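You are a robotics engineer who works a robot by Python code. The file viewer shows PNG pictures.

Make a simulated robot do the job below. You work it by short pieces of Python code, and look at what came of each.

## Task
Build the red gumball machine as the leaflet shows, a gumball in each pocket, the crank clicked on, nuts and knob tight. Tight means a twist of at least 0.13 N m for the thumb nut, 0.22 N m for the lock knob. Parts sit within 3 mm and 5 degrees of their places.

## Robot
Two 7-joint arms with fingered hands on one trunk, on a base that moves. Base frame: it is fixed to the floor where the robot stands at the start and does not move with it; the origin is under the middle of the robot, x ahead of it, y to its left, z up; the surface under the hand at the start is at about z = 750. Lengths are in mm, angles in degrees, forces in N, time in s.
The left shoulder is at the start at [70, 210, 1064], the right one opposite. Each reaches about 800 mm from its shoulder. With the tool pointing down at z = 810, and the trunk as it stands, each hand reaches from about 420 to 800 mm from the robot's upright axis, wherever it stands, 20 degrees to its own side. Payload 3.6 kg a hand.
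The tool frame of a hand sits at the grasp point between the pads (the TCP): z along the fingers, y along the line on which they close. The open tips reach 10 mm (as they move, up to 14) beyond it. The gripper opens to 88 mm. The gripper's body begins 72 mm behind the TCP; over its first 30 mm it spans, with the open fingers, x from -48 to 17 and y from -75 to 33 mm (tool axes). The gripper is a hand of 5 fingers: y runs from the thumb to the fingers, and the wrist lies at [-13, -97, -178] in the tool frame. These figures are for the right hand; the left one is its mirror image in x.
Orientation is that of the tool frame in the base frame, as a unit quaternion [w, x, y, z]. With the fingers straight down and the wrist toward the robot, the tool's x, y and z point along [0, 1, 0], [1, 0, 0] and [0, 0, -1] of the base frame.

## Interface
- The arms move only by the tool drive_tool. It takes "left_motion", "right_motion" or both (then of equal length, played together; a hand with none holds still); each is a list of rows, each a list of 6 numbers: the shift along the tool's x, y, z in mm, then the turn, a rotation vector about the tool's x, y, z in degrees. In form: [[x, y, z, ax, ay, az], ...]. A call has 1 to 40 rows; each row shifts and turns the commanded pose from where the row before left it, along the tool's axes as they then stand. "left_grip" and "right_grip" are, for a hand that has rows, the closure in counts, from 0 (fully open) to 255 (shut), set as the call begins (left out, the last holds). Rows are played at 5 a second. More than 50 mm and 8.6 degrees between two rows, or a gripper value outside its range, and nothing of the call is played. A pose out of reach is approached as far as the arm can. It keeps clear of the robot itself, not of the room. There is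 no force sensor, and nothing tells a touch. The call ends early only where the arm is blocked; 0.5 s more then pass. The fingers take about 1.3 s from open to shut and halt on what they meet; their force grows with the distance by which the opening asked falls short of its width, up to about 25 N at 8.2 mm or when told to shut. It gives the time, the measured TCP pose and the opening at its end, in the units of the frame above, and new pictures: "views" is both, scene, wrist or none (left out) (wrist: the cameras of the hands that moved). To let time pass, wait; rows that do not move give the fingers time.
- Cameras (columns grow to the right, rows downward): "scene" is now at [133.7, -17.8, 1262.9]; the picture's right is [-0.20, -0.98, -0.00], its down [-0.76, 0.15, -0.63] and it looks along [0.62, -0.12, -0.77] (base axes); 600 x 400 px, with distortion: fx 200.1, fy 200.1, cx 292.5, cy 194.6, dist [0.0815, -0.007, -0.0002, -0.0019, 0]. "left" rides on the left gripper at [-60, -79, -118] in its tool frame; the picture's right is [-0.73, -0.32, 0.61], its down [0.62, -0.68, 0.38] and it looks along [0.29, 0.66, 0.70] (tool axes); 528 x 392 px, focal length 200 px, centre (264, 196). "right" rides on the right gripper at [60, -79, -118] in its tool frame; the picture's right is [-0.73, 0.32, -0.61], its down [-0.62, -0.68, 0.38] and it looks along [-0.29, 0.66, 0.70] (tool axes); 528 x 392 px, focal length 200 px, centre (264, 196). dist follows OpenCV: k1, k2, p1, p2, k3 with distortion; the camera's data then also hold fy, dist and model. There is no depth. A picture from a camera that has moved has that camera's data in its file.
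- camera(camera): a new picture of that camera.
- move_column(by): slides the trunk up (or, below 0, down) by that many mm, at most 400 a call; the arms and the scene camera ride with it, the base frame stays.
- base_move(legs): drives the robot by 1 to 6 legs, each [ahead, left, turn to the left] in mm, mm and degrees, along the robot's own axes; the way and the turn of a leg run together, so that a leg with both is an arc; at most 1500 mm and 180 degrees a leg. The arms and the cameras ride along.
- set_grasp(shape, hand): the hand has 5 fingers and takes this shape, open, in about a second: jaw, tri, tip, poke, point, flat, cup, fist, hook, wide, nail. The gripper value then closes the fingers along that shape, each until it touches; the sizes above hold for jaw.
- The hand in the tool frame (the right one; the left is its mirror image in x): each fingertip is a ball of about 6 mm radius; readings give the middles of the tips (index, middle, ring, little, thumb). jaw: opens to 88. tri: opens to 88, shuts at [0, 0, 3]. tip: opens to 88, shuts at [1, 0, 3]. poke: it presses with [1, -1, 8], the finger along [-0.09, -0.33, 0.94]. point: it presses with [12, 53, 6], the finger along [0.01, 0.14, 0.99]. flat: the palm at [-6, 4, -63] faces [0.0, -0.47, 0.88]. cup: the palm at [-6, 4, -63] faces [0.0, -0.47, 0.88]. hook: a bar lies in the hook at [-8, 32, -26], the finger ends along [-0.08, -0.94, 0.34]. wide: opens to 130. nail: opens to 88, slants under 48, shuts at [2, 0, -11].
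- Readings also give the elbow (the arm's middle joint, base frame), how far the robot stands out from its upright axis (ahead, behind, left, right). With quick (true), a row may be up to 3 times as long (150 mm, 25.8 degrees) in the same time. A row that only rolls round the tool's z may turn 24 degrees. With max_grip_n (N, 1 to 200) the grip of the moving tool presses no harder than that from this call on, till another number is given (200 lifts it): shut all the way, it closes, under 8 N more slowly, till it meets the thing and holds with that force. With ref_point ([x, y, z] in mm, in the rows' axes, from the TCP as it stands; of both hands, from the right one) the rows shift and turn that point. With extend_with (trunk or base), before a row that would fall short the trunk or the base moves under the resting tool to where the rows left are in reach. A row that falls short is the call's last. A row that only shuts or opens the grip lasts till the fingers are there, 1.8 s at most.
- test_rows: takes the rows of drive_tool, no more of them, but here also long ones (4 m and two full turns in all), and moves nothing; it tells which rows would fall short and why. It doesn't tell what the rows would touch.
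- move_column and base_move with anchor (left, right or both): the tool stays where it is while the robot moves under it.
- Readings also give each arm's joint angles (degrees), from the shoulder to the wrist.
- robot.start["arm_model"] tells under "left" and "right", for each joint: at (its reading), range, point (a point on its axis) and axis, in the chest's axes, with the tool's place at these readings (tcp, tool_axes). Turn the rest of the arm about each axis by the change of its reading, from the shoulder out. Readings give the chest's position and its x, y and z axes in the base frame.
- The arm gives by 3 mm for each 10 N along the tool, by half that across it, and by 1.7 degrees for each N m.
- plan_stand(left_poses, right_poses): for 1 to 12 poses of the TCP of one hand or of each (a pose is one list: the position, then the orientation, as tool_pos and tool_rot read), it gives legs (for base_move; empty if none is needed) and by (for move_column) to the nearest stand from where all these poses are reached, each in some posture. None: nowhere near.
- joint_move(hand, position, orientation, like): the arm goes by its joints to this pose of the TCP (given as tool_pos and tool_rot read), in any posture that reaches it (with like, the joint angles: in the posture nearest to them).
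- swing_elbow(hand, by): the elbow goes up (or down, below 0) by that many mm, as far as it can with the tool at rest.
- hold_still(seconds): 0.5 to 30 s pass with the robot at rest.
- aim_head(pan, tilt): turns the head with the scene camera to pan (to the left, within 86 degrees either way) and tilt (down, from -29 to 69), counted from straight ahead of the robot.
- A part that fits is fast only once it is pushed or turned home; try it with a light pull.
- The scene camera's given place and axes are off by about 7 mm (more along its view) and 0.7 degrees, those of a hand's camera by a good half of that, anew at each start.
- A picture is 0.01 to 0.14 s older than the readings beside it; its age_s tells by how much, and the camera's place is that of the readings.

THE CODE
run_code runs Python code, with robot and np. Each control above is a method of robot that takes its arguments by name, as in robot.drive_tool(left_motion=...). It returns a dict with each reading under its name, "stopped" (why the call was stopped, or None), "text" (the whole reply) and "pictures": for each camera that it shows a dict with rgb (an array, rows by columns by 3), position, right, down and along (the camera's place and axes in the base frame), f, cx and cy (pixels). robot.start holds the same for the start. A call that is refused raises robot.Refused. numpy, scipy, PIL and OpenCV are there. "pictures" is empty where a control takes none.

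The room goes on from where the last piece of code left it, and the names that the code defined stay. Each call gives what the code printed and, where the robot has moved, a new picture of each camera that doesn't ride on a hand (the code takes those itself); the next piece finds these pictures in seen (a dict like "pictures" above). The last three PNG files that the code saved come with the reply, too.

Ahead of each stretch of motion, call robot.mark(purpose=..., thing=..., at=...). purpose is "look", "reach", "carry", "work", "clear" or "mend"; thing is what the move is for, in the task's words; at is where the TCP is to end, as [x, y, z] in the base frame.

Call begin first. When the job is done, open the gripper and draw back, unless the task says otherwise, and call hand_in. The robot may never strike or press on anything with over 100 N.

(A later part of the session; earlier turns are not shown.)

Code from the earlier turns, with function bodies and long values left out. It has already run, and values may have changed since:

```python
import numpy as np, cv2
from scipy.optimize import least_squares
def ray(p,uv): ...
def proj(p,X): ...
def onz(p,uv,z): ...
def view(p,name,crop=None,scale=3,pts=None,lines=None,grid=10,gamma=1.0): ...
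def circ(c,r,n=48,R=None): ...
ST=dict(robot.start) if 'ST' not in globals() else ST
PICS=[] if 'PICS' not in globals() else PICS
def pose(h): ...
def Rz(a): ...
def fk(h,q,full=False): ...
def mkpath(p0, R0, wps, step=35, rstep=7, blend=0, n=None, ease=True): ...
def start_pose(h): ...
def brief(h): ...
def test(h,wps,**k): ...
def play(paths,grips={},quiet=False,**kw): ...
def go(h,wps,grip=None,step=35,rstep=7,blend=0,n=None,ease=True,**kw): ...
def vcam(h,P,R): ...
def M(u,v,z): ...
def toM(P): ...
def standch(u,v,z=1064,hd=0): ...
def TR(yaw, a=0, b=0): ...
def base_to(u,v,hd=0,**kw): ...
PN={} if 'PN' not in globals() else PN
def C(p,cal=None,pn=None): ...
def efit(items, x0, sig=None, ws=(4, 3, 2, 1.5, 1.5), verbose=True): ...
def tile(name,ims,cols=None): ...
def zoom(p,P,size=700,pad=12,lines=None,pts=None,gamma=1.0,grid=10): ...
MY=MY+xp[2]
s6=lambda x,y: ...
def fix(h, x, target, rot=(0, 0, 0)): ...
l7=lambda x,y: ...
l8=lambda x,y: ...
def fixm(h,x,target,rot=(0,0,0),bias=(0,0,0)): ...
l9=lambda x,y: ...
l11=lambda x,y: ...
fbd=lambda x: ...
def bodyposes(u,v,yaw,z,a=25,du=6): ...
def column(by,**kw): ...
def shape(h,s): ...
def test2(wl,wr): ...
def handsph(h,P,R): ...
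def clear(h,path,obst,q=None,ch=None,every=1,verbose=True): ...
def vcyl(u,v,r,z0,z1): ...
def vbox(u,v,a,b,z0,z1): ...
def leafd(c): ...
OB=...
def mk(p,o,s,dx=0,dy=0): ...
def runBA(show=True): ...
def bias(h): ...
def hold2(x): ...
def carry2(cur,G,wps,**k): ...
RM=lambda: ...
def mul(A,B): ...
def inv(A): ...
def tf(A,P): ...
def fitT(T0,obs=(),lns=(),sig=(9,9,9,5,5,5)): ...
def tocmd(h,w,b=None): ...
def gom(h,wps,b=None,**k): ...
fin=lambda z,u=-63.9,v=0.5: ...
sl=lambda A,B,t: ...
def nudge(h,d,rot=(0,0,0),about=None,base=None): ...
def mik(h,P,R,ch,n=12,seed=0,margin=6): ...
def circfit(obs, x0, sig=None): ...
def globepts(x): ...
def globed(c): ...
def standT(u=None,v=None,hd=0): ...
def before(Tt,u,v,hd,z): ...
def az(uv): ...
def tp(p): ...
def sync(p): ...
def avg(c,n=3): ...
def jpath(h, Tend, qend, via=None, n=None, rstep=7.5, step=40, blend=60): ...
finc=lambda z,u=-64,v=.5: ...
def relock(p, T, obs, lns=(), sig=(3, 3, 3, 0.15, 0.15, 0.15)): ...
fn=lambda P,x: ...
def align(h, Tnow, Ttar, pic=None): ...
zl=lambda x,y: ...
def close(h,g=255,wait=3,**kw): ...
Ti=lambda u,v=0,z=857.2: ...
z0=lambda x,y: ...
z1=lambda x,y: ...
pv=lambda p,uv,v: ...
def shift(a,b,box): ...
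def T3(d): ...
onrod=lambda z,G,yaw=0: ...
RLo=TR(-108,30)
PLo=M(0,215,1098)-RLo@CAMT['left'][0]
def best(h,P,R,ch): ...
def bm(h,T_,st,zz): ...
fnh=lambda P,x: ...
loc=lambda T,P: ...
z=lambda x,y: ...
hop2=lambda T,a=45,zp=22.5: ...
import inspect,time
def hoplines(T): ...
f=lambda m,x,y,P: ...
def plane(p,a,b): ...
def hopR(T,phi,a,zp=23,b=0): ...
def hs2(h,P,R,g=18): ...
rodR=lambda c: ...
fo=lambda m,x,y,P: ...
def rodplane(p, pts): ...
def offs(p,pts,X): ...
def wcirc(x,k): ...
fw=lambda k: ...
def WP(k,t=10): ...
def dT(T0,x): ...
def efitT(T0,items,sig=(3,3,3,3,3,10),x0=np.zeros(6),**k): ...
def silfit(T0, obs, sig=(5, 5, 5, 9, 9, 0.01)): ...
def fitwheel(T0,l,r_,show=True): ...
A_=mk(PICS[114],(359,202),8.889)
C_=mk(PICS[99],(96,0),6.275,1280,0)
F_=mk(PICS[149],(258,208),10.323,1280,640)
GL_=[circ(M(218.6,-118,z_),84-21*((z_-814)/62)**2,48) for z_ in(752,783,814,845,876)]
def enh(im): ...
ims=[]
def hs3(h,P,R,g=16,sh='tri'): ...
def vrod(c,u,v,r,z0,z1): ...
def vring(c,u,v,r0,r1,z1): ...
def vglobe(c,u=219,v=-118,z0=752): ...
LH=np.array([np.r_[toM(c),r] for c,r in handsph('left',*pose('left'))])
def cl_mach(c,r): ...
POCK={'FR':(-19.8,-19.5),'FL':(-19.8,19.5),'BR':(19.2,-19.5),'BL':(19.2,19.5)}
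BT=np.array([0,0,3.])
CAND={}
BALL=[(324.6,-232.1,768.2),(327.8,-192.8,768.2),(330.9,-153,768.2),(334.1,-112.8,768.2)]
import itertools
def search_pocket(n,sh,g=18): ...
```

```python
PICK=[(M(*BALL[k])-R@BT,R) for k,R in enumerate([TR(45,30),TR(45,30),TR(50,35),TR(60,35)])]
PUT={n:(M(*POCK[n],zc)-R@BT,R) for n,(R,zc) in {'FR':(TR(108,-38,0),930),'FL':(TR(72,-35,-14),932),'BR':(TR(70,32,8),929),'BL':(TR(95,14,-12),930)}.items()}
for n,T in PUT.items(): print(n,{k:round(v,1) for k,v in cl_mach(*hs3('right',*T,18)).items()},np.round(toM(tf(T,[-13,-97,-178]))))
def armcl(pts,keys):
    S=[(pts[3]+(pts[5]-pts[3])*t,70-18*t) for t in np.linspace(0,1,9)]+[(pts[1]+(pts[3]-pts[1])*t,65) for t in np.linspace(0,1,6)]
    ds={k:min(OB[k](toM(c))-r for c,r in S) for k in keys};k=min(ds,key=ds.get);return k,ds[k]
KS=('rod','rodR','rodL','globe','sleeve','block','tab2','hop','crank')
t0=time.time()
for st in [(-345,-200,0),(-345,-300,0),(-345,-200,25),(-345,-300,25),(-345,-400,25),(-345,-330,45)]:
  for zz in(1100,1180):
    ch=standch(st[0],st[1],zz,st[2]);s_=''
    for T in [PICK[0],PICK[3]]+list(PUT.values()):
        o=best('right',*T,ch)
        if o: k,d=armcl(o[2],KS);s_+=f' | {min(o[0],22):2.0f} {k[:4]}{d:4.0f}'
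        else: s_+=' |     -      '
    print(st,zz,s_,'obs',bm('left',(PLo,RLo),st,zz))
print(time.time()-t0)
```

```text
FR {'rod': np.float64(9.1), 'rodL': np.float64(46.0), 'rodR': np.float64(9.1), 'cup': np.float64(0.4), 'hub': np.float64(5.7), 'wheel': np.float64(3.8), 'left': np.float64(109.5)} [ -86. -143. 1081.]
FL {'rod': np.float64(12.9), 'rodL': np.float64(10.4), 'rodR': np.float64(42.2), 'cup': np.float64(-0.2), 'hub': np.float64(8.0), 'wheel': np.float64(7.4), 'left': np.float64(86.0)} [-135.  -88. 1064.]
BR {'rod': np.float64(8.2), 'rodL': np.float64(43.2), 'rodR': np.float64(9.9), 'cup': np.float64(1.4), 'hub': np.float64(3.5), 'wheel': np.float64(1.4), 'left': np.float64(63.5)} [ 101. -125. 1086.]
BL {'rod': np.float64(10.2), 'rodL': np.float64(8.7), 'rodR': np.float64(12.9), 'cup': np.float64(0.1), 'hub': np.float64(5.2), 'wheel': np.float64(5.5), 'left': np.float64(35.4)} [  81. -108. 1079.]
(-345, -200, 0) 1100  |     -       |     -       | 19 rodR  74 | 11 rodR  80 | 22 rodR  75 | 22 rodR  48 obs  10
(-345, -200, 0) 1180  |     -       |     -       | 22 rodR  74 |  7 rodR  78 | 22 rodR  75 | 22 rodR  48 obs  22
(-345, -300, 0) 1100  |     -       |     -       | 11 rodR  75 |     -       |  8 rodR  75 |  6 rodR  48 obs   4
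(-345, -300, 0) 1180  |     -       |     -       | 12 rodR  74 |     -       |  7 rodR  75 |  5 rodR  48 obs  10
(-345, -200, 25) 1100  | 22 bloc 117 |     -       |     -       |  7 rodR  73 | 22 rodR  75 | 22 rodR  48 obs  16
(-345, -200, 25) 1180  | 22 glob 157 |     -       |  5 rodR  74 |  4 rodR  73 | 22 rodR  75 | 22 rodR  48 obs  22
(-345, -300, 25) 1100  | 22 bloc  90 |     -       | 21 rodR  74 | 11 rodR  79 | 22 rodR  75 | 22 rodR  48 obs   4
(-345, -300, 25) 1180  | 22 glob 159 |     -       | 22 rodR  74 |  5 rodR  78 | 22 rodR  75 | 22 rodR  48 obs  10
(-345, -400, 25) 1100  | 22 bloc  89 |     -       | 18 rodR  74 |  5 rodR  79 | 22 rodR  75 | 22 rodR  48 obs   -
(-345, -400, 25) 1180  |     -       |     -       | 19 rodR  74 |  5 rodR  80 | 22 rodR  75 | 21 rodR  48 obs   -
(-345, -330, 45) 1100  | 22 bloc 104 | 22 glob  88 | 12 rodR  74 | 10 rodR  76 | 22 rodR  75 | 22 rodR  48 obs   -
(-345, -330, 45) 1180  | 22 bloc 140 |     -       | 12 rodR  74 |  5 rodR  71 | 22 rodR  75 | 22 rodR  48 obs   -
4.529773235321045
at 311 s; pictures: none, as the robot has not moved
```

```python
q=np.array(ST['right_joint angles']);_,_,pts,_=fk('right',q,True);print(np.linalg.norm(pts[3]-pts[1]),np.linalg.norm(pts[5]-pts[3]),pts[1])
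PK={}
for k,bl in enumerate(BALL):
    o=[]
    for yaw,a,b in itertools.product(range(-10,121,10),range(-10,51,10),(-30,-20,-10,0,10,20)):
        R=TR(yaw,a,b);P=M(*bl)-R@BT;c,r=hs3('right',P,R,21);c=toM(c)
        m=(vglobe(c)-r).min();t=(c[:,2]-757.5-r).min();nb=min([(np.linalg.norm(c-BALL[j],axis=1)-10-r).min() for j in range(k+1,4)]+[99])
        if m>12 and t>-1 and nb>4:o.append((yaw,a,b,round(m),round(nb),toM(tf((P,R),[-13,-97,-178]))))
    PK[k]=o
def shoulder(st,zz):
    c,Cm=standch(st[0],st[1],zz,st[2]);return toM(c+Cm@pts[1])
for st in [(-335,-200,15),(-335,-260,20),(-335,-260,30),(-335,-330,30),(-335,-330,40)]:
  for zz in(1064,1130):
    S=shoulder(st,zz);print(st,zz,np.round(S))
    for k in range(4):
        o=sorted(PK[k],key=lambda q:np.linalg.norm(q[5]-S))[0];R=TR(*o[:3]);print('   ',k,o[:5],round(np.linalg.norm(o[5]-S)),bm('right',(M(*BALL[k])-R@BT,R),st,zz),end='')
    print('\n    ',[bm('right',T,st,zz) for T in PUT.values()])
```

```text
308.19162044316903 292.7052640412544 [  67.71 -209.      0.5 ]
(-335, -200, 15) 1064 [-216. -384. 1065.]
    0 (-10, 40, -20, 17, 23) 431  22    1 (-10, 50, -10, 17, 25) 452  22    2 (30, 40, -20, 14, 17) 509  22    3 (50, 40, -20, 13, 99) 570  22
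     ['  7', ' 14', ' 22', ' 22']
(-335, -200, 15) 1130 [-216. -384. 1131.]
    0 (-10, 40, -20, 17, 23) 465  22    1 (-10, 50, -10, 17, 25) 485  22    2 (30, 40, -20, 14, 17) 538  22    3 (50, 40, -20, 13, 99) 597  22
     ['  8', ' 10', ' 22', ' 22']
(-335, -260, 20) 1064 [-200. -433. 1065.]
    0 (-10, 40, -20, 17, 23) 429  22    1 (-10, 50, -10, 17, 25) 450  22    2 (30, 40, -20, 14, 17) 504  22    3 (50, 40, -20, 13, 99) 566  22
     [' 15', ' 13', ' 22', ' 22']
(-335, -260, 20) 1130 [-200. -433. 1131.]
    0 (-10, 40, -20, 17, 23) 464  22    1 (-10, 50, -10, 17, 25) 484  22    2 (30, 40, -20, 14, 17) 534  22    3 (50, 40, -20, 13, 99) 593  22
     [' 16', '  8', ' 22', ' 22']
(-335, -260, 30) 1064 [-172. -407. 1065.]
    0 (-10, 40, -20, 17, 23) 399  22    1 (-10, 50, -10, 17, 25) 420  22    2 (30, 40, -20, 14, 17) 474  22    3 (50, 40, -20, 13, 99) 535  22
     ['  8', ' 16', ' 22', ' 22']
(-335, -260, 30) 1130 [-172. -407. 1131.]
    0 (-10, 40, -20, 17, 23) 436  22    1 (-10, 50, -10, 17, 25) 455  22    2 (30, 40, -20, 14, 17) 505  22    3 (50, 40, -20, 13, 99) 563  22
     ['  9', ' 10', ' 22', ' 22']
(-335, -330, 30) 1064 [-172. -477. 1065.]
    0 (-10, 40, -20, 17, 23) 423  22    1 (-10, 50, -10, 17, 25) 443  22    2 (30, 40, -20, 14, 17) 492  22    3 (50, 40, -20, 13, 99) 554  22
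     [' 22', ' 13', ' 22', ' 22']
(-335, -330, 30) 1130 [-172. -477. 1131.]
    0 (-10, 40, -10, 37, 25) 457  22    1 (-10, 50, -10, 17, 25) 476  22    2 (30, 40, -20, 14, 17) 522  22    3 (50, 40, -20, 13, 99) 581  22
     [' 22', ' 10', ' 22', ' 22']
(-335, -330, 40) 1064 [-149. -447. 1065.]
    0 (-10, 40, -20, 17, 23) 393  22    1 (-10, 50, -10, 17, 25) 413  22    2 (30, 40, -20, 14, 17) 463  22    3 (50, 40, -20, 13, 99) 524  22
     [' 15', ' 16', ' 22', ' 22']
(-335, -330, 40) 1130 [-149. -447. 1131.]
    0 (-10, 30, -10, 18, 25) 429  22    1 (-10, 50, -10, 17, 25) 449  22    2 (30, 40, -20, 14, 17) 495  22    3 (50, 40, -20, 13, 99) 553  22
     [' 16', ' 10', ' 22', ' 22']
at 311 s; pictures: none, as the robot has not moved
```

```python
st=(-345,-275,27);zz=1085
PO=[(20,30,-10),(25,35,-10),(40,38,-15),(52,38,-18)]
PICK=[(M(*BALL[k])-TR(*o)@BT,TR(*o)) for k,o in enumerate(PO)]
ch=standch(st[0],st[1],zz,st[2])
for k,T in enumerate(PICK):
    c,r=hs3('right',*T,21);c=toM(c);o=best('right',*T,ch)
    print(k,'globe',round((vglobe(c)-r).min()),'strip',round((c[:,2]-757.5-r).min(),1),'nb',round(min([(np.linalg.norm(c-BALL[j],axis=1)-10-r).min() for j in range(k+1,4)]+[99]),1),'nut',round((vrod(c,272,-235,10,750,766)-r).min()),round(o[0]),np.round(o[1]),np.round(toM(o[2][3])),armcl(o[2],KS))
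for n,T in PUT.items():
    o=best('right',*T,ch);print(n,round(o[0]),np.round(o[1]),np.round(toM(o[2][3])),armcl(o[2],KS))
o=best('left',PLo,RLo,ch);print(round(o[0]),np.round(o[1]),np.round(toM(o[2][3])),armcl(o[2],('rod','rodL','leaf','wall','crank')))
up=lambda T,d:(T[0]+Rz(MY)@np.array(d,float),T[1])
bf=lambda T:before(T,st[0],st[1],st[2],zz)
pre=up(PICK[0],[0,-10,110]);print(toM(bf(pre)[0]))
for n,k in(('FR',0),('FL',1),('BR',2),('BL',3)):
    w=[pre,PICK[k],up(PICK[k],[0,-30,150]),up(PUT[n],[-60 if n[0]=='F' else 60,-60,60]),PUT[n]]
    print(n,test('right',[(M(-80,-20,990),start_pose('right')[1])]+[bf(T) for T in w]).split('right fingertips')[0])
```

```text
0 globe 65 strip 2.1 nb 15.9 nut 12 50 [ 40.  54. -52.  88.  51. -31.  54.] [  43. -576.  945.] ('block', np.float64(22.826472311631647))
1 globe 40 strip 2.2 nb 15.3 nut 18 53 [ 43.  48. -53.  80.  66. -28.  39.] [  54. -546.  937.] ('block', np.float64(43.8055175109686))
2 globe 24 strip 0.9 nb 12.8 nut 34 49 [ 45.  39. -49.  66.  96. -32.  -2.] [  62. -501.  922.] ('tab2', np.float64(67.67324071676492))
3 globe 14 strip 0.0 nb 99 nut 56 37 [ 50.  27. -42.  48. 105. -44. -25.] [  72. -437.  922.] ('globe', np.float64(71.27145042031454))
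FR 14 [ 107.   17. -105.  130.   42.  -62.   39.] [  97. -353. 1169.] ('rodR', np.float64(74.25609488226651))
FL 11 [ 125.   -7. -117.  120.   46.  -70.   85.] [   9. -261. 1250.] ('rodR', np.float64(77.33900997346234))
BR 22 [ 79.  29. -77. 102.  94. -59.  35.] [ 115. -414. 1041.] ('rodR', np.float64(74.63202744565915))
BL 22 [ 69.  22. -65. 102.  80. -59.  10.] [ 100. -387.  992.] ('rodR', np.float64(47.75799068292298))
4 [ 113.   41. -109.   75.  152.  -77. -119.] [-256.  212. 1172.] ('rodL', np.float64(152.6891229679635))
[  88.48 -341.15 1191.56]
FR right hand would fall short: row 5, 6 (row 5: joint 4 at its end (1 is at the shoulder); short by 170.0 mm and 40.0 degrees; another posture of the arm reaches the last pose; with extend_with the robot looks for a place from which the rows are in reach)

FL every row is in reach

BR every row is in reach

BL every row is in reach
at 311 s; pictures: scene
```

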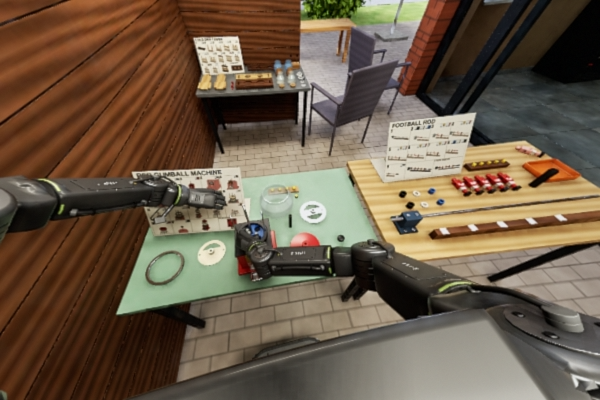

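```python
st=(-342,-265,20);zz=1075
PO=[(45,22,0),(40,30,-3),(42,38,-12),(50,40,-20)]
PICK=[(M(*BALL[k])-TR(*o)@BT,TR(*o)) for k,o in enumerate(PO)]
ch=standch(st[0],st[1],zz,st[2]);S=shoulder(st,zz)
for k,T in enumerate(PICK):
    c,r=hs3('right',*T,21);c=toM(c);o=best('right',*T,ch)
    print(k,'globe',round((vglobe(c)-r).min()),'strip',round((c[:,2]-757.5-r).min(),1),'nb',round(min([(np.linalg.norm(c-BALL[j],axis=1)-10-r).min() for j in range(k+1,4)]+[99]),1),'nut',round((vrod(c,272,-235,10,750,766)-r).min()),'d',round(np.linalg.norm(toM(tf(T,[-13,-97,-178]))-S)),(round(o[0]),np.round(o[1]),np.round(toM(o[2][3])),armcl(o[2],KS)) if o else None)
for n,T in PUT.items():
    o=best('right',*T,ch);print(n,round(o[0]),np.round(o[1]),np.round(toM(o[2][3])),armcl(o[2],KS))
for yw,a,P in [(-60,20,(20,150,990)),(-70,20,(30,140,980)),(-80,25,(40,135,980)),(-50,10,(10,160,990)),(-90,25,(50,130,990))]:
    T=(M(*P),TR(yw,a));cam=vcam('left',*T);o=best('left',*T,ch)
    print(yw,a,P,'cam',np.round(toM(cam['position'])),'cup px',np.round(proj(cam,M(0,0,920))),'rodtop',np.round(proj(cam,M(0,0,1105))),(round(o[0]),np.round(o[1]),np.round(toM(o[2][3])),armcl(o[2],('rod','rodL','leaf','wall','crank'))) if o else None,bm('left',T,(-521,-62,0),1395))
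```

```text
0 globe 67 strip 1.6 nb 5.8 nut 24 d 545 (25, array([ 57.,  36., -54.,  61.,  88., -56.,  -9.]), array([  64., -511.,  948.]), ('block', np.float64(81.10710854208196)))
1 globe 48 strip 1.6 nb 8.6 nut 27 d 551 (30, array([ 55.,  32., -52.,  58.,  89., -51.,  -4.]), array([  63., -492.,  936.]), ('tab2', np.float64(84.00434792193056)))
2 globe 26 strip 1.7 nb 11.4 nut 38 d 558 (38, array([ 52.,  27., -48.,  55.,  96., -43., -10.]), array([  56., -473.,  918.]), ('tab2', np.float64(77.44625455255382)))
3 globe 13 strip -0.4 nb 99 nut 48 d 577 (38, array([ 53.,  19., -43.,  43., 103., -43., -26.]), array([  56., -428.,  915.]), ('globe', np.float64(67.95855487032566)))
FR 17 [ 108.   11. -103.  127.   45.  -58.   36.] [  79. -368. 1166.] ('rodR', np.float64(74.2614623135537))
FL 13 [ 127.  -10. -114.  118.   46.  -66.   82.] [  -4. -278. 1244.] ('rodR', np.float64(79.54197736877714))
BR 22 [ 83.  21. -79.  97.  99. -59.  31.] [  99. -414. 1044.] ('rodR', np.float64(74.62850292148332))
BL 22 [ 72.  15. -68.  98.  83. -59.   7.] [  86. -388.  993.] ('rodR', np.float64(47.75673078123282))
-60 20 (20, 150, 990) cam [-103.  170. 1080.] cup px [322.  98.] rodtop [119. -32.] (22, array([ 116.,   75., -104.,  111.,  115.,  -59.,  -54.]), array([-355.,  262., 1116.]), ('rodL', np.float64(146.70832977132713)))  22
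-70 20 (30, 140, 980) cam [ -88.  181. 1070.] cup px [307. 107.] rodtop [ 96. -11.] (22, array([ 118.,   71., -110.,  107.,  124.,  -59.,  -68.]), array([-337.,  261., 1126.]), ('rodL', np.float64(139.37696556754278)))  22
-80 25 (40, 135, 980) cam [ -76.  195. 1061.] cup px [297. 111.] rodtop [87. 29.] (22, array([ 117.,   69., -110.,  104.,  129.,  -59.,  -82.]), array([-329.,  260., 1127.]), ('rodL', np.float64(139.33216302042987)))  22
-50 10 (10, 160, 990) cam [-102.  170. 1096.] cup px [337. 102.] rodtop [171. -89.] (22, array([ 133.,   72., -124.,  108.,  121.,  -59.,  -45.]), array([-356.,  257., 1143.]), ('rodL', np.float64(158.56680028465874)))  22
-90 25 (50, 130, 990) cam [ -54.  209. 1071.] cup px [297. 122.] rodtop [107.  55.] (16, array([ 118.,   64., -113.,   97.,  138.,  -65.,  -95.]), array([-305.,  254., 1141.]), ('rodL', np.float64(147.1306531274559)))  22
at 311 s; pictures: none, as the robot has not moved
```

```python
OBS=(M(30,140,980),TR(-70,20))
pre=up(PICK[0],[0,-8,75]);Tb0=before(pre,st[0],st[1],st[2],zz)
pr,Rr=start_pose('right');pl,Rl=start_pose('left')
wr=[(pr+Rz(MY)@[-5,0,14],Rr,8),(pr+Rz(MY)@[-50,0,50],Rr,20),(M(-60,-170,1060),sl(Rr,Tb0[1],.4),36),Tb0+(36,)]
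b_=mkpath(pr,Rr,wr,blend=30);a_=mkpath(pl,Rl,[OBS],n=len(b_))
print(toM(Tb0[0]),test('right',wr).split('right fingertips')[0],test('left',[OBS]).split('left fingertips')[0])
print([ {k:round(v) for k,v in cl_mach(*hs3('right',P,R,19,'tip')).items() if k[:3]=='rod'} for P,R in b_[:9]])
clear('left',a_,{k:OB[k] for k in('rod','rodL','leaf','wall')});clear('right',b_[5:],{k:OB[k] for k in('rod','rodR','crank')})
```

```text
[ 113.32 -270.78 1166.78] every row is in reach
 every row is in reach

[{'rod': 8, 'rodL': 8, 'rodR': 25}, {'rod': 9, 'rodL': 10, 'rodR': 25}, {'rod': 10, 'rodL': 15, 'rodR': 28}, {'rod': 17, 'rodL': 24, 'rodR': 36}, {'rod': 28, 'rodL': 39, 'rodR': 47}, {'rod': 34, 'rodL': 53, 'rodR': 51}, {'rod': 40, 'rodL': 70, 'rodR': 45}, {'rod': 56, 'rodL': 91, 'rodR': 37}, {'rod': 75, 'rodL': 117, 'rodR': 47}]
left rows 20 ikerr 0.2 {'rod': (86, 4, 'hand0'), 'rodL': (45, 10, 'hand6'), 'leaf': (164, 0, 'hand3'), 'wall': (139, 18, 'fore')} q [  89   41 -138   88   19   -1   42]
right rows 15 ikerr 0.1 {'rod': (16, 1, 'hand1'), 'rodR': (14, 2, 'hand1'), 'crank': (89, 0, 'hand0')} q [ 65  42 -59  69  92 -60  -2]
at 311 s; pictures: scene
```

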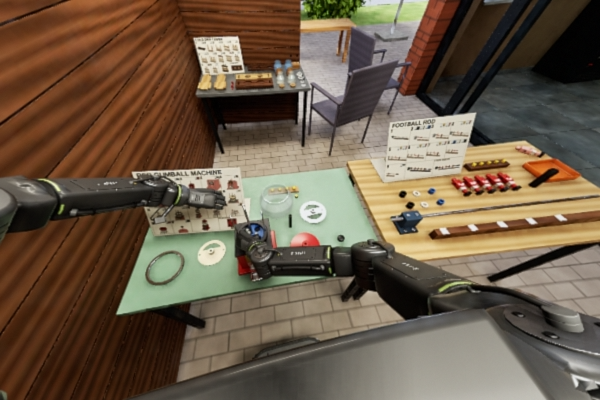

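```python
play({'left':a_,'right':b_})
robot.mark(purpose='reach',thing='gumball',at=[float(x) for x in PICK[0][0]])
shape('right','tri')
base_to(*st,anchor='left')
print(brief('left'),toM(pose('left')[0]));print(brief('right'),toM(pose('right')[0]),toM(ST['right_elbow']))
l=avg('left');r_=avg('right');print(l['id'],r_['id'])
tile('b.png',[view(C(l),None,None,1.85,gamma=.7),view(C(r_),None,None,1.85,gamma=.7)])
```

```text
left pos [443.5 124.7 979.6] gap 25.9 q [89.2, 42.6, -137.6, 89.8, 7.0, -2.1, 52.9] elb [249.4, 362.7, 1369.3] chestz 1394.5 t 316.0
   meas-cmd [-1.07  2.14 -0.4 ] rot [-0.01 -0.23  0.08]
right pos [ 450.9 -295.6 1166.6] gap 28.2 q [63.8, 42.2, -56.2, 70.8, 89.5, -61.3, -1.2] elb [80.3, -420.0, 1302.1] chestz 1394.5 t 316.0
   meas-cmd [ 0.35  0.95 -0.18] rot [-0.06 -0.04  0.12]
right tri [[6.8, 48.4, 2.9], [-7.9, 46.9, 3.9], [-20.6, -6.5, -45.7], [-31.5, -6.4, -53.0], [-0.3, -48.5, 2.0]] 79.4
base at [-340.79 -256.5     0.  ] 19.948997960224382 None [704.0, 267.0, 521.0, 472.0]
left pos [443.3 128.2 979.8] gap 25.9 q [92.0, 53.0, -142.3, 92.2, -3.6, 17.0, 41.4] elb [198.5, 282.9, 1380.6] chestz 1394.1 t 323.1 [ 27.71 145.31 979.8 ]
right pos [ 666.7 -302.7 1166.8] gap 85.5 q [63.8, 42.2, -56.2, 70.7, 89.6, -61.3, -1.3] elb [361.4, -549.4, 1302.8] chestz 1394.1 t 323.1 [ 326.89 -236.88 1166.8 ] [  72.43 -535.75 1302.8 ]
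152 153
at 323 s; pictures: scene, b.png
```

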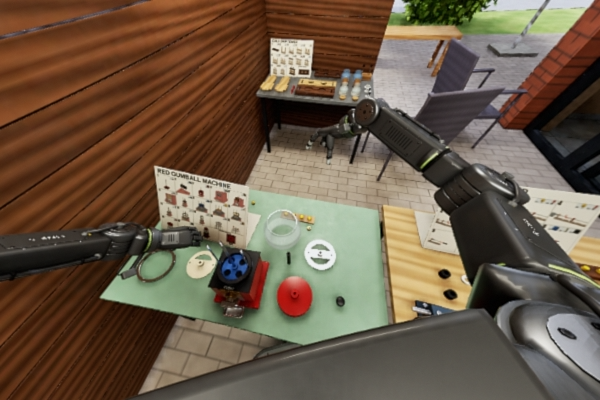

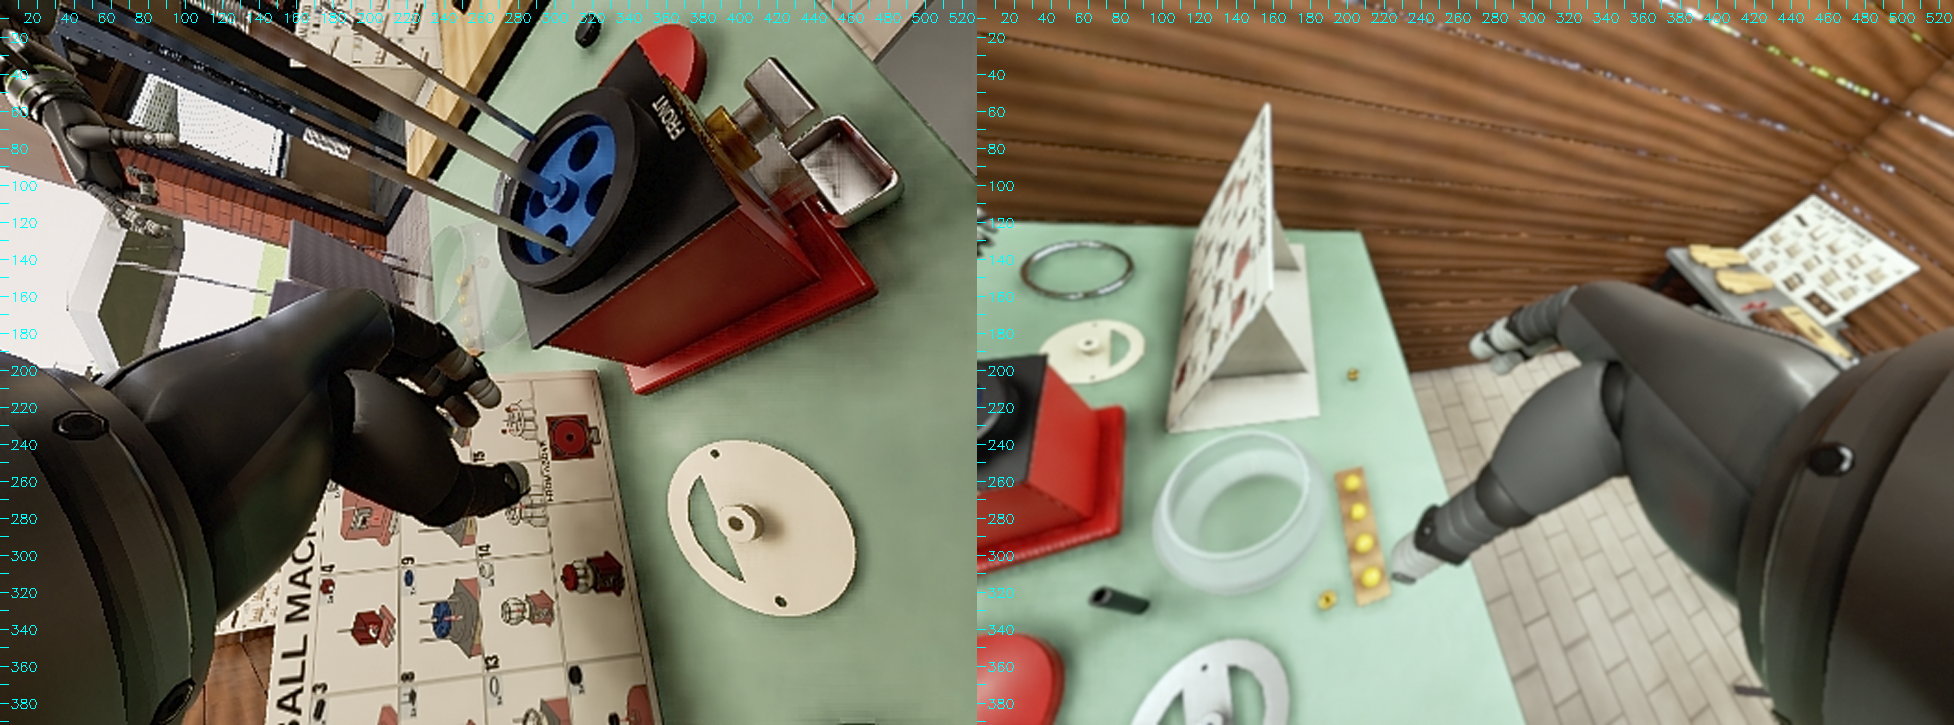

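```python
column(1075-ST['chest position'][2],anchor='left')
print(brief('left'),toM(pose('left')[0]),toM(ST['left_elbow']));print(brief('right'),toM(pose('right')[0]),toM(ST['right_elbow']))
l=avg('left');r_=avg('right');print(l['id'],r_['id'])
Zb=[M(*b) for b in BALL]+[M(272,-235,760)]
tile('b.png',[view(C(l),None,(230,20,380,170),6.3,gamma=.7),zoom(r_,Zb,945,25,lines=[circ(M(*b),10,24) for b in BALL])])
```

```text
chest [9.5, -201.8, 1077.8] None
left pos [442.9 128.1 982.5] gap 25.9 q [145.3, 65.2, -144.0, 108.8, -42.9, 49.5, 103.4] elb [99.0, 301.7, 1183.2] chestz 1077.8 t 328.6 [ 27.33 145.14 982.5 ] [-342.72  252.2  1183.2 ]
right pos [ 665.4 -301.4  847.7] gap 85.5 q [63.7, 41.9, -56.1, 70.2, 89.5, -61.2, -1.6] elb [364.1, -547.6, 985.1] chestz 1077.8 t 328.6 [ 325.37 -235.85  847.7 ] [  74.75 -533.48  985.1 ]
154 155
zoom 155 right origin (135, 153) scale 5.981
at 329 s; pictures: scene, b.png
```

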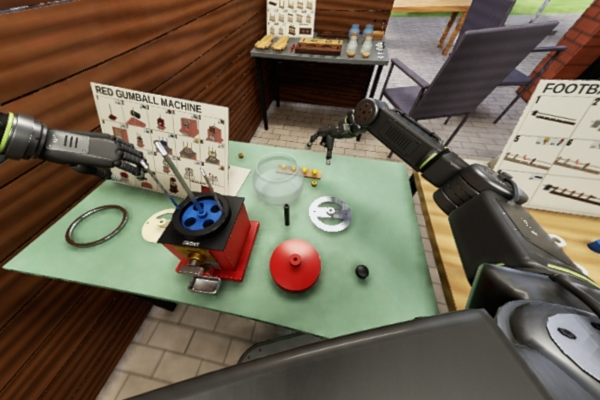

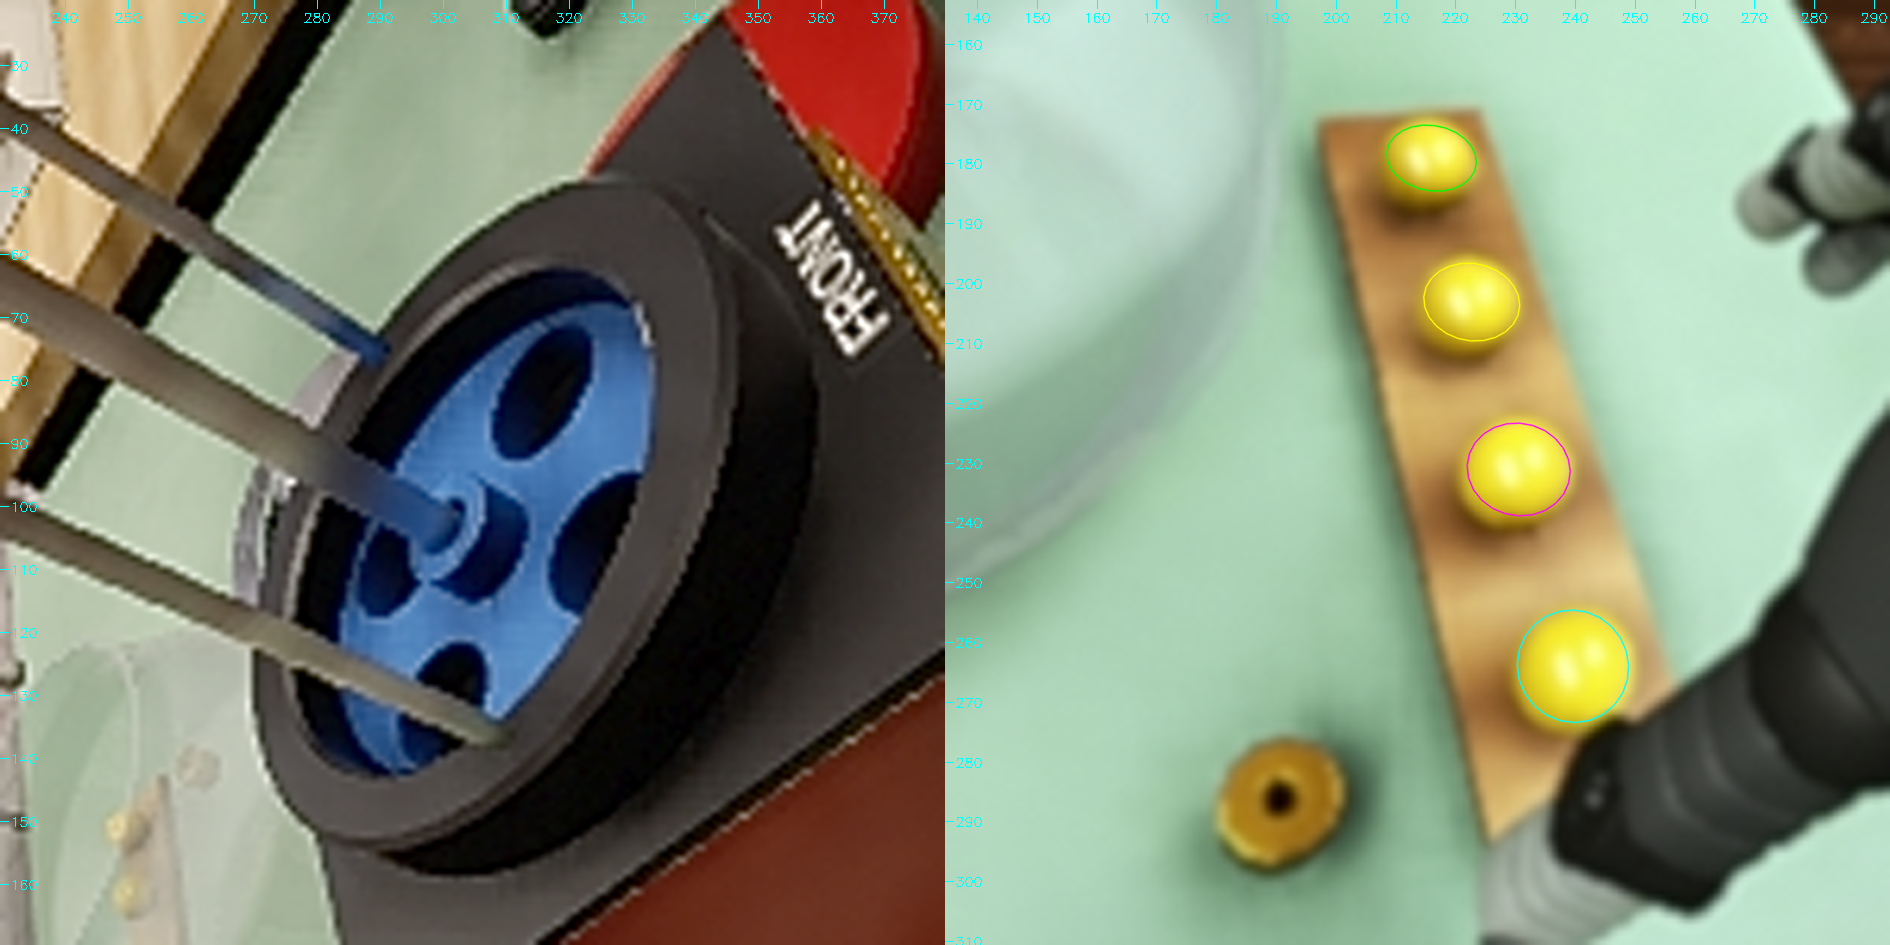

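```python
R_=mk(r_,(135,153),5.981,945,0)
BALL2=[toM(onz(C(r_),R_(*q)[1],768)) for q in[(1575,668),(1515,474),(1469,307),(1428,163)]];print(np.round(BALL2,1))
o=T3({'nutA':[R_(1280,799),A_(211,78),C_(1708,362),F_(1521,736)]})
def ballpx(p,X,rad=10.5):
    c=C(p);uv=proj(c,X);d=(X-c['position'])@c['along'];R=rad*200/d
    a=p['rgb'].astype(float);m=((a[...,0]+a[...,1])/2-a[...,2]>70)&(a[...,1]>.72*a[...,0])|(a.min(2)>215)&(a[...,0]>=a[...,1]-3)
    Y,Xx=np.mgrid[:m.shape[0],:m.shape[1]];m&=np.hypot(Xx-uv[0],Y-uv[1])<1.5*R
    return uv,np.array([Xx[m].mean(),Y[m].mean()]) if m.any() else None,R,np.sqrt(m.sum()/np.pi)
k=0;R=PICK[k][1];P=M(*BALL2[k])-R@BT+[0,0,.5]
gom('right',[(P+[0,0,22],R,22),(P,R,9)],grip=158,blend=10)
r_=avg('right');print(ST['right_fingertips']);tips=toM(tf(tp(r_),np.array(ST['right_fingertips'])));print(tips[[0,1,4]],(tips[0]+tips[1])/4+tips[4]/2)
print(ballpx(r_,M(*BALL2[k])))
tile('a.png',[view(C(r_),None,(200,180,310,290),8,gamma=.8,pts=[tf(tp(r_),BT)])])
```

```text
[[ 324.7 -232.8  768. ]
 [ 326.7 -193.8  768. ]
 [ 329.9 -154.3  768. ]
 [ 332.8 -114.2  768. ]]
nutA [ 272.93 -236.1   764.89] [0.9 0.4 1.2 0.4]
right pos [ 667.3 -298.2  770.1] gap 33.1 q [56.8, 38.2, -55.8, 63.8, 88.8, -54.6, -8.4] elb [359.2, -529.7, 953.1] chestz 1077.9 t 330.5
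   meas-cmd [ 1.34  1.   -1.18] rot [ 0.11 -0.02 -0.  ]
[[7.5, 23.2, 4.7], [-6.3, 22.1, 2.8], [-20.6, -6.5, -45.7], [-31.5, -6.4, -53.0], [0.9, -23.1, 2.9]]
[[ 336.26 -210.34  769.58]
 [ 345.05 -220.66  766.16]
 [ 308.36 -247.91  768.73]] [ 324.51 -231.71  768.3 ]
(array([260.29, 235.55]), array([258.1 , 233.44]), np.float64(13.821063595366832), np.float64(14.980269348699055))
at 331 s; pictures: scene, a.png
```

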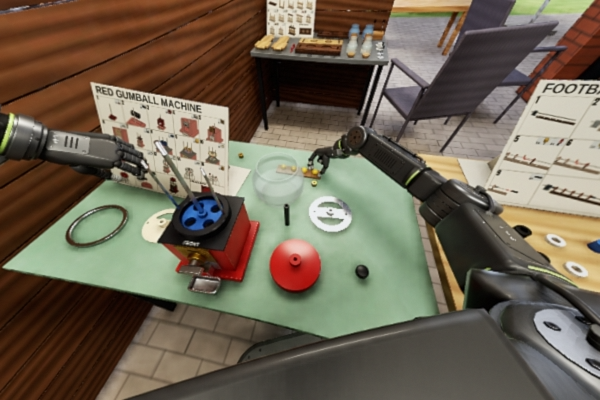

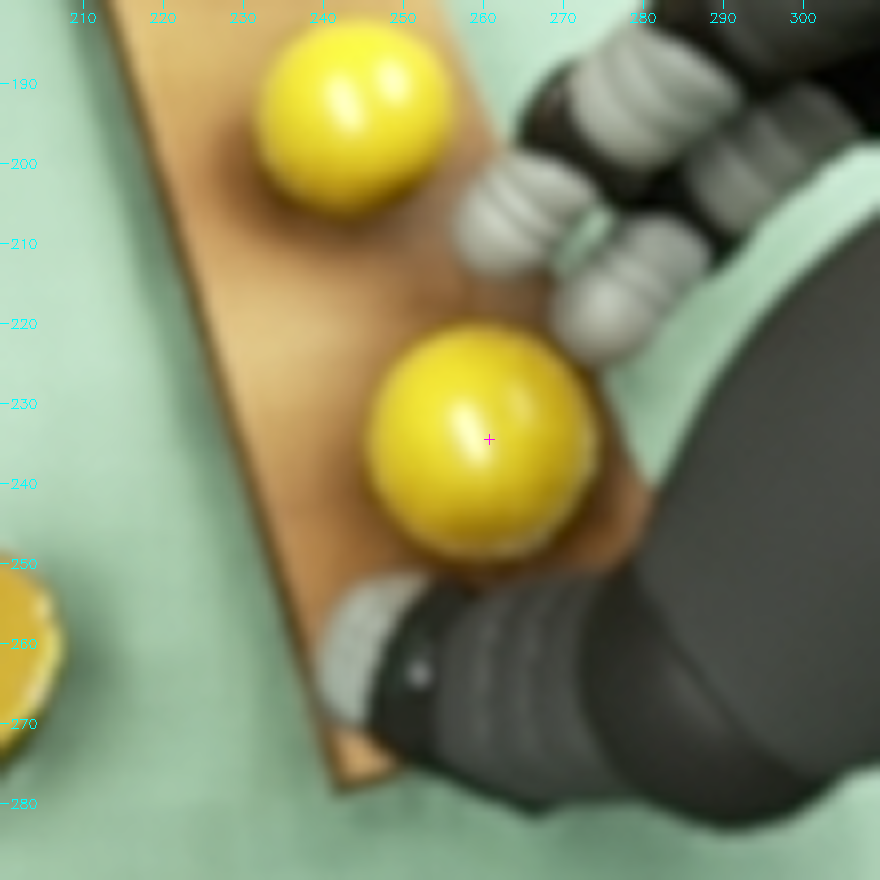

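```python
close('right',max_grip_n=8,wait=2)
r_=avg('right');print(ballpx(r_,tf(tp(r_),BT)))
LH=np.array([np.r_[toM(c),r] for c,r in handsph('left',*pose('left'))])
def pathcl(path,g=16,sh='tri'):
    out={}
    for i,(P,R) in enumerate(path):
        c,r=hs3('right',P,R,g,sh);c=np.r_[c,[P+R@BT]];r=np.r_[r,10.5];d=cl_mach(c,r);cm=toM(c)
        d['globe']=(vglobe(cm)-r).min();d['sleeve']=(vrod(cm,80,-160,8,750,865)-r).min();d['hop']=min(OB['hop'](x)-y for x,y in zip(cm,r));d.pop('wheel');d.pop('hub')
        for k,v in d.items():
            if k not in out or v<out[k][0]: out[k]=(round(v),i)
    print(len(path),out)
def putwps(n,T0,stopz=12):
    P,R=PUT[n];p0,R0=T0
    if n[0]=='F':
        return [(p0+[0,0,30],R0,14),(M(230,-270,900),sl(R0,R,.3),42),(M(-30,-150,985),sl(R0,R,.9),42),(M(-72,-70 if n=='FR' else -50,975),R,32),(P+Rz(MY)@[-26,0,34],R,22),(P+[0,0,stopz],R,12)]
    return [(p0+[0,0,30],R0,14),(M(290,-190,930),sl(R0,R,.3),36),(M(110,-60,985),R,42),(P+Rz(MY)@[26,0,34],R,26),(P+[0,0,stopz],R,12)]
w=putwps('FR',start_pose('right'));pa=mkpath(*start_pose('right'),w,blend=45,rstep=8)
pathcl(pa);clear('right',pa,{k:OB[k] for k in KS});print(test('right',w).split('right fingertips')[0])
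```

```text
right pos [ 666.9 -298.3  770.2] gap 12.8 q [56.8, 38.2, -55.8, 63.8, 88.8, -54.7, -8.4] elb [359.0, -530.5, 949.8] chestz 1077.0 t 332.6
   meas-cmd [ 0.94  0.9  -1.08] rot [-0.15 -0.04  0.08]
[[7.9, 10.0, 3.7], [-7.3, 9.4, 3.3], [-21.9, -6.5, -51.7], [-30.1, -5.3, -55.3], [-0.1, -17.1, 3.0]]
(array([260.66, 234.41]), array([255.42, 234.94]), np.float64(13.792790288767767), np.float64(13.231418571003069))
23 {'rod': (9, 22), 'rodL': (47, 22), 'rodR': (10, 22), 'cup': (12, 21), 'left': (114, 22), 'globe': (48, 3), 'sleeve': (75, 9), 'hop': (29, 22)}
right rows 23 ikerr 32.6 {'rod': (11, 22, 'hand2'), 'rodR': (-1, 22, 'hand3'), 'rodL': (21, 22, 'hand2'), 'globe': (40, 4, 'hand0'), 'sleeve': (79, 9, 'hand0'), 'block': (50, 4, 'fore'), 'tab2': (91, 0, 'fore'), 'hop': (30, 22, 'hand0'), 'crank': (62, 22, 'hand0')} q [ 96  14 -91 129  45 -69  25]
right hand would fall short: row 3, 4 (row 3: joint 4 at its end (1 is at the shoulder); short by 88.0 mm and 14.0 degrees; another posture of the arm reaches the last pose; with extend_with the robot looks for a place from which the rows are in reach)
at 333 s; pictures: scene
```

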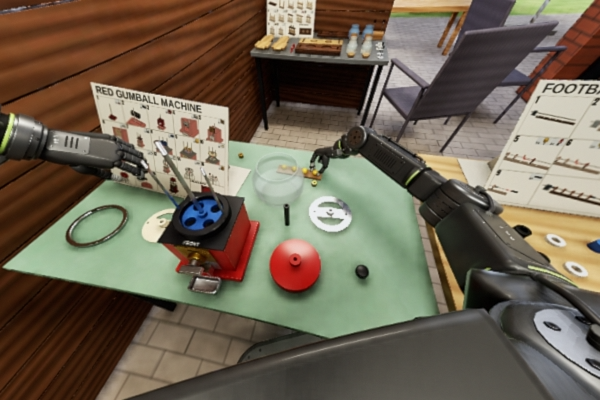

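```python
BH=np.array([0,-3.2,3.3])  # ball centre in the closed grip
def putwps(n,T0,stopz=10):
    P,R=PUT[n];p0,R0=T0
    if n=='FR':
        return [(p0+[0,0,30],R0,14),(M(230,-270,900),TR(65,18),42),(M(-20,-150,975),TR(108,8),42),(M(-72,-85,975),TR(110,-6),32),(M(-62,-36,968),TR(109,-26),22),(P+Rz(MY)@[-12,0,22],R,16),(P+[0,0,stopz],R,12)]
    if n=='FL':
        return [(p0+[0,0,30],R0,14),(M(230,-270,900),TR(60,20),42),(M(-20,-150,975),TR(100,10),42),(M(-78,-80,975),TR(98,0),32),(M(-68,8,972),TR(84,-18,-10),26),(P+Rz(MY)@[-12,0,22],R,16),(P+[0,0,stopz],R,12)]
    return [(p0+[0,0,30],R0,14),(M(290,-190,930),sl(R0,R,.3),36),(M(110,-60,985),R,42),(P+Rz(MY)@[26,0,34],R,26),(P+[0,0,stopz],R,12)]
for n in('FR','FL'):
    w=putwps(n,start_pose('right'));pa=mkpath(*start_pose('right'),w,blend=45,rstep=8)
    pathcl(pa);clear('right',pa,{k:OB[k] for k in('globe','sleeve','block','tab2')});print(test('right',pa).split('right fingertips')[0])
```

```text
23 {'rod': (9, 22), 'rodL': (47, 22), 'rodR': (10, 22), 'cup': (10, 22), 'left': (114, 22), 'globe': (48, 3), 'sleeve': (71, 9), 'hop': (27, 22)}
right rows 23 ikerr 0.2 {'globe': (39, 4, 'hand0'), 'sleeve': (73, 9, 'hand0'), 'block': (60, 5, 'fore'), 'tab2': (92, 0, 'fore')} q [ 86  13 -85 129  43 -76  18]
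every row is in reach

25 {'rod': (13, 24), 'rodL': (12, 24), 'rodR': (22, 15), 'cup': (10, 24), 'left': (77, 24), 'globe': (48, 3), 'sleeve': (72, 9), 'hop': (29, 24)}
right rows 25 ikerr 0.2 {'globe': (41, 4, 'hand0'), 'sleeve': (74, 10, 'hand1'), 'block': (57, 5, 'fore'), 'tab2': (91, 0, 'fore')} q [ 115   -5 -106  120   43  -77   72]
every row is in reach
at 333 s; pictures: scene
```

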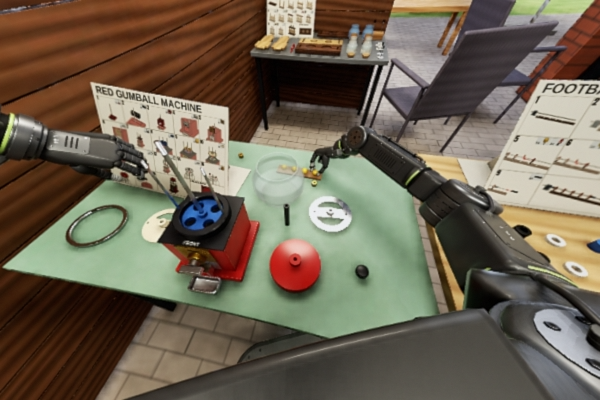

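```python
ZC={'FR':930,'FL':932,'BR':929,'BL':930}
PUT={n:(M(*POCK[n],ZC[n])-T[1]@BH,T[1]) for n,T in PUT.items()}
robot.mark(purpose='carry',thing='gumball',at=[float(x) for x in PUT['FR'][0]])
w=putwps('FR',start_pose('right'));go('right',w,blend=45,rstep=8)
l=avg('left');r_=avg('right');print(l['id'],r_['id'],ST['right_fingertips'])
Tw=(M(-.3,0,905.5),Rz(MY));X=tf(tp(r_),BH);print('ball',toM(X))
def pockview(X):
    ln=[tf(Tw,WP(k)) for k in range(4)]+[tf(Tw,circ([0,0,19.5],43)),np.array([X,[X[0],X[1],915.5]])]
    tile('a.png',[zoom(p,[M(0,0,915),M(0,0,950),M(50,0,925),M(-50,0,925),M(0,50,925),M(0,-50,925)],950,6,gamma=.7,lines=ln) for p in(l,r_)])
pockview(X)
```

```text
right pos [364.9 -21.3 942.8] gap 11.8 q [98.5, 12.8, -92.6, 127.9, 46.2, -67.9, 26.4] elb [414.9, -391.3, 1116.8] chestz 1073.2 t 338.5
   meas-cmd [1.17 0.78 0.2 ] rot [-0.11 -0.    0.01]
158 159 [[8.3, 9.2, 3.9], [-8.3, 10.7, 2.8], [-21.5, -2.9, -55.4], [-30.7, -3.7, -59.4], [-1.2, -16.8, 2.9]]
ball [-20.87 -17.69 938.76]
zoom 158 left origin (261, 57) scale 11.31
zoom 159 right origin (200, 186) scale 8.962
at 339 s; pictures: scene, a.png
```

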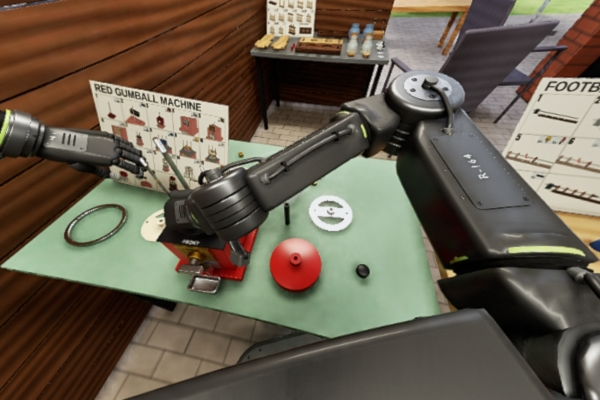

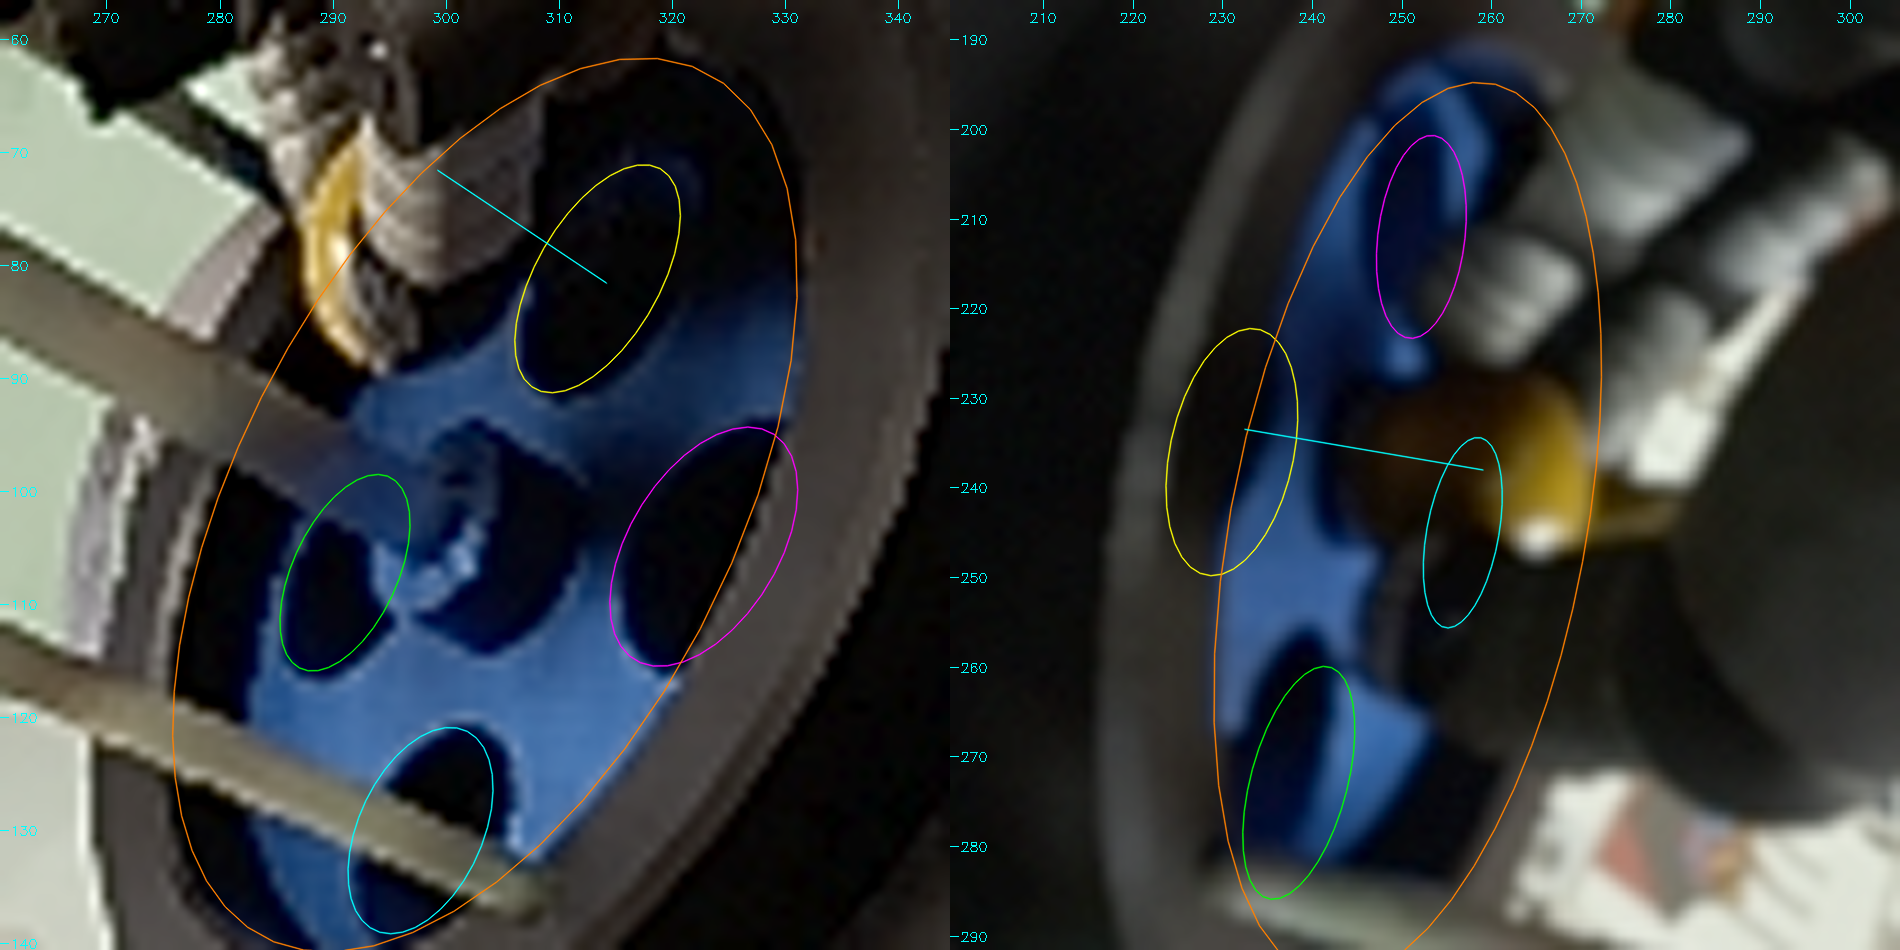

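```python
def lockpic(p,items,sig=(2,2,2),T=None):
    # shift the picture's place so that the known curves fit
    PN.pop(p['id'],None)
    x=efit([(p,(lambda x,P=it[0]:P+x))+tuple(it[1:]) for it in items],np.zeros(3),sig=sig)
    PN[p['id']]=np.r_[-x,0,0,0];print('lock',p['cam'],Rz(-MY)@x)
L_=mk(l,(261,57),11.31);R_=mk(r_,(200,186),8.962,950,0)
pk=lambda k:[27.6*np.cos(np.radians(45+90*k)),27.6*np.sin(np.radians(45+90*k)),10]
relock(l,Tw,[(L_(440,835)[1],pk(0)),(L_(712,556)[1],pk(1)),(L_(607,289)[1],pk(2)),(L_(352,580)[1],pk(3))],sig=(2,2,2,.1,.1,.1))
relock(r_,Tw,[(R_(1283,745)[1],pk(3)),(R_(1405,198)[1],pk(1)),(R_(1213,885)[1],[0,-49,19.5])],sig=(2,2,2,.1,.1,.1))
def ballfit(obs,X0,rad=10.6,sig=3):
    def f(X):
        r=[]
        for p,uv in obs:
            c=C(p)
            for q in uv:
                d=ray(c,q);d=d[1] if isinstance(d,tuple) else d;d=d/np.linalg.norm(d);r.append(np.linalg.norm(np.cross(X-c['position'],d))-rad)
        return np.r_[np.array(r)/.4,(X-X0)/sig]
    o=least_squares(f,X0);print('ball',toM(o.x),np.round(f(o.x)[:-3]*.4,1));return o.x
X=tf(tp(C(r_)),BH)
Xb=ballfit([(l,[L_(*q)[1] for q in[(299,250),(312,315),(370,365),(322,170)]]),(r_,[R_(*q)[1] for q in[(1540,372),(1590,430),(1590,530),(1365,460),(1420,385)]])],X)
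print(loc(tp(r_),Xb),toM(X))
```

```text
relock 158 [ 0.15 -0.28  1.71 -0.01 -0.01 -0.01] res [-0.75  0.17  0.21 -0.05  0.09 -0.1   0.32 -0.04]
relock 159 [ 2.81 -0.73 -0.64  0.13 -0.05 -0.11] res [ 1.96  1.11  1.92  1.24 -2.96 -1.67]
ball [-14.44 -17.08 937.89] [ 0.5  0.6  0.2  0.6  0.7 -0.1 -1.2  0.   0.2]
[-4.44 -4.61  7.86] [-17.52 -17.81 936.45]
at 339 s; pictures: none, as the robot has not moved
```

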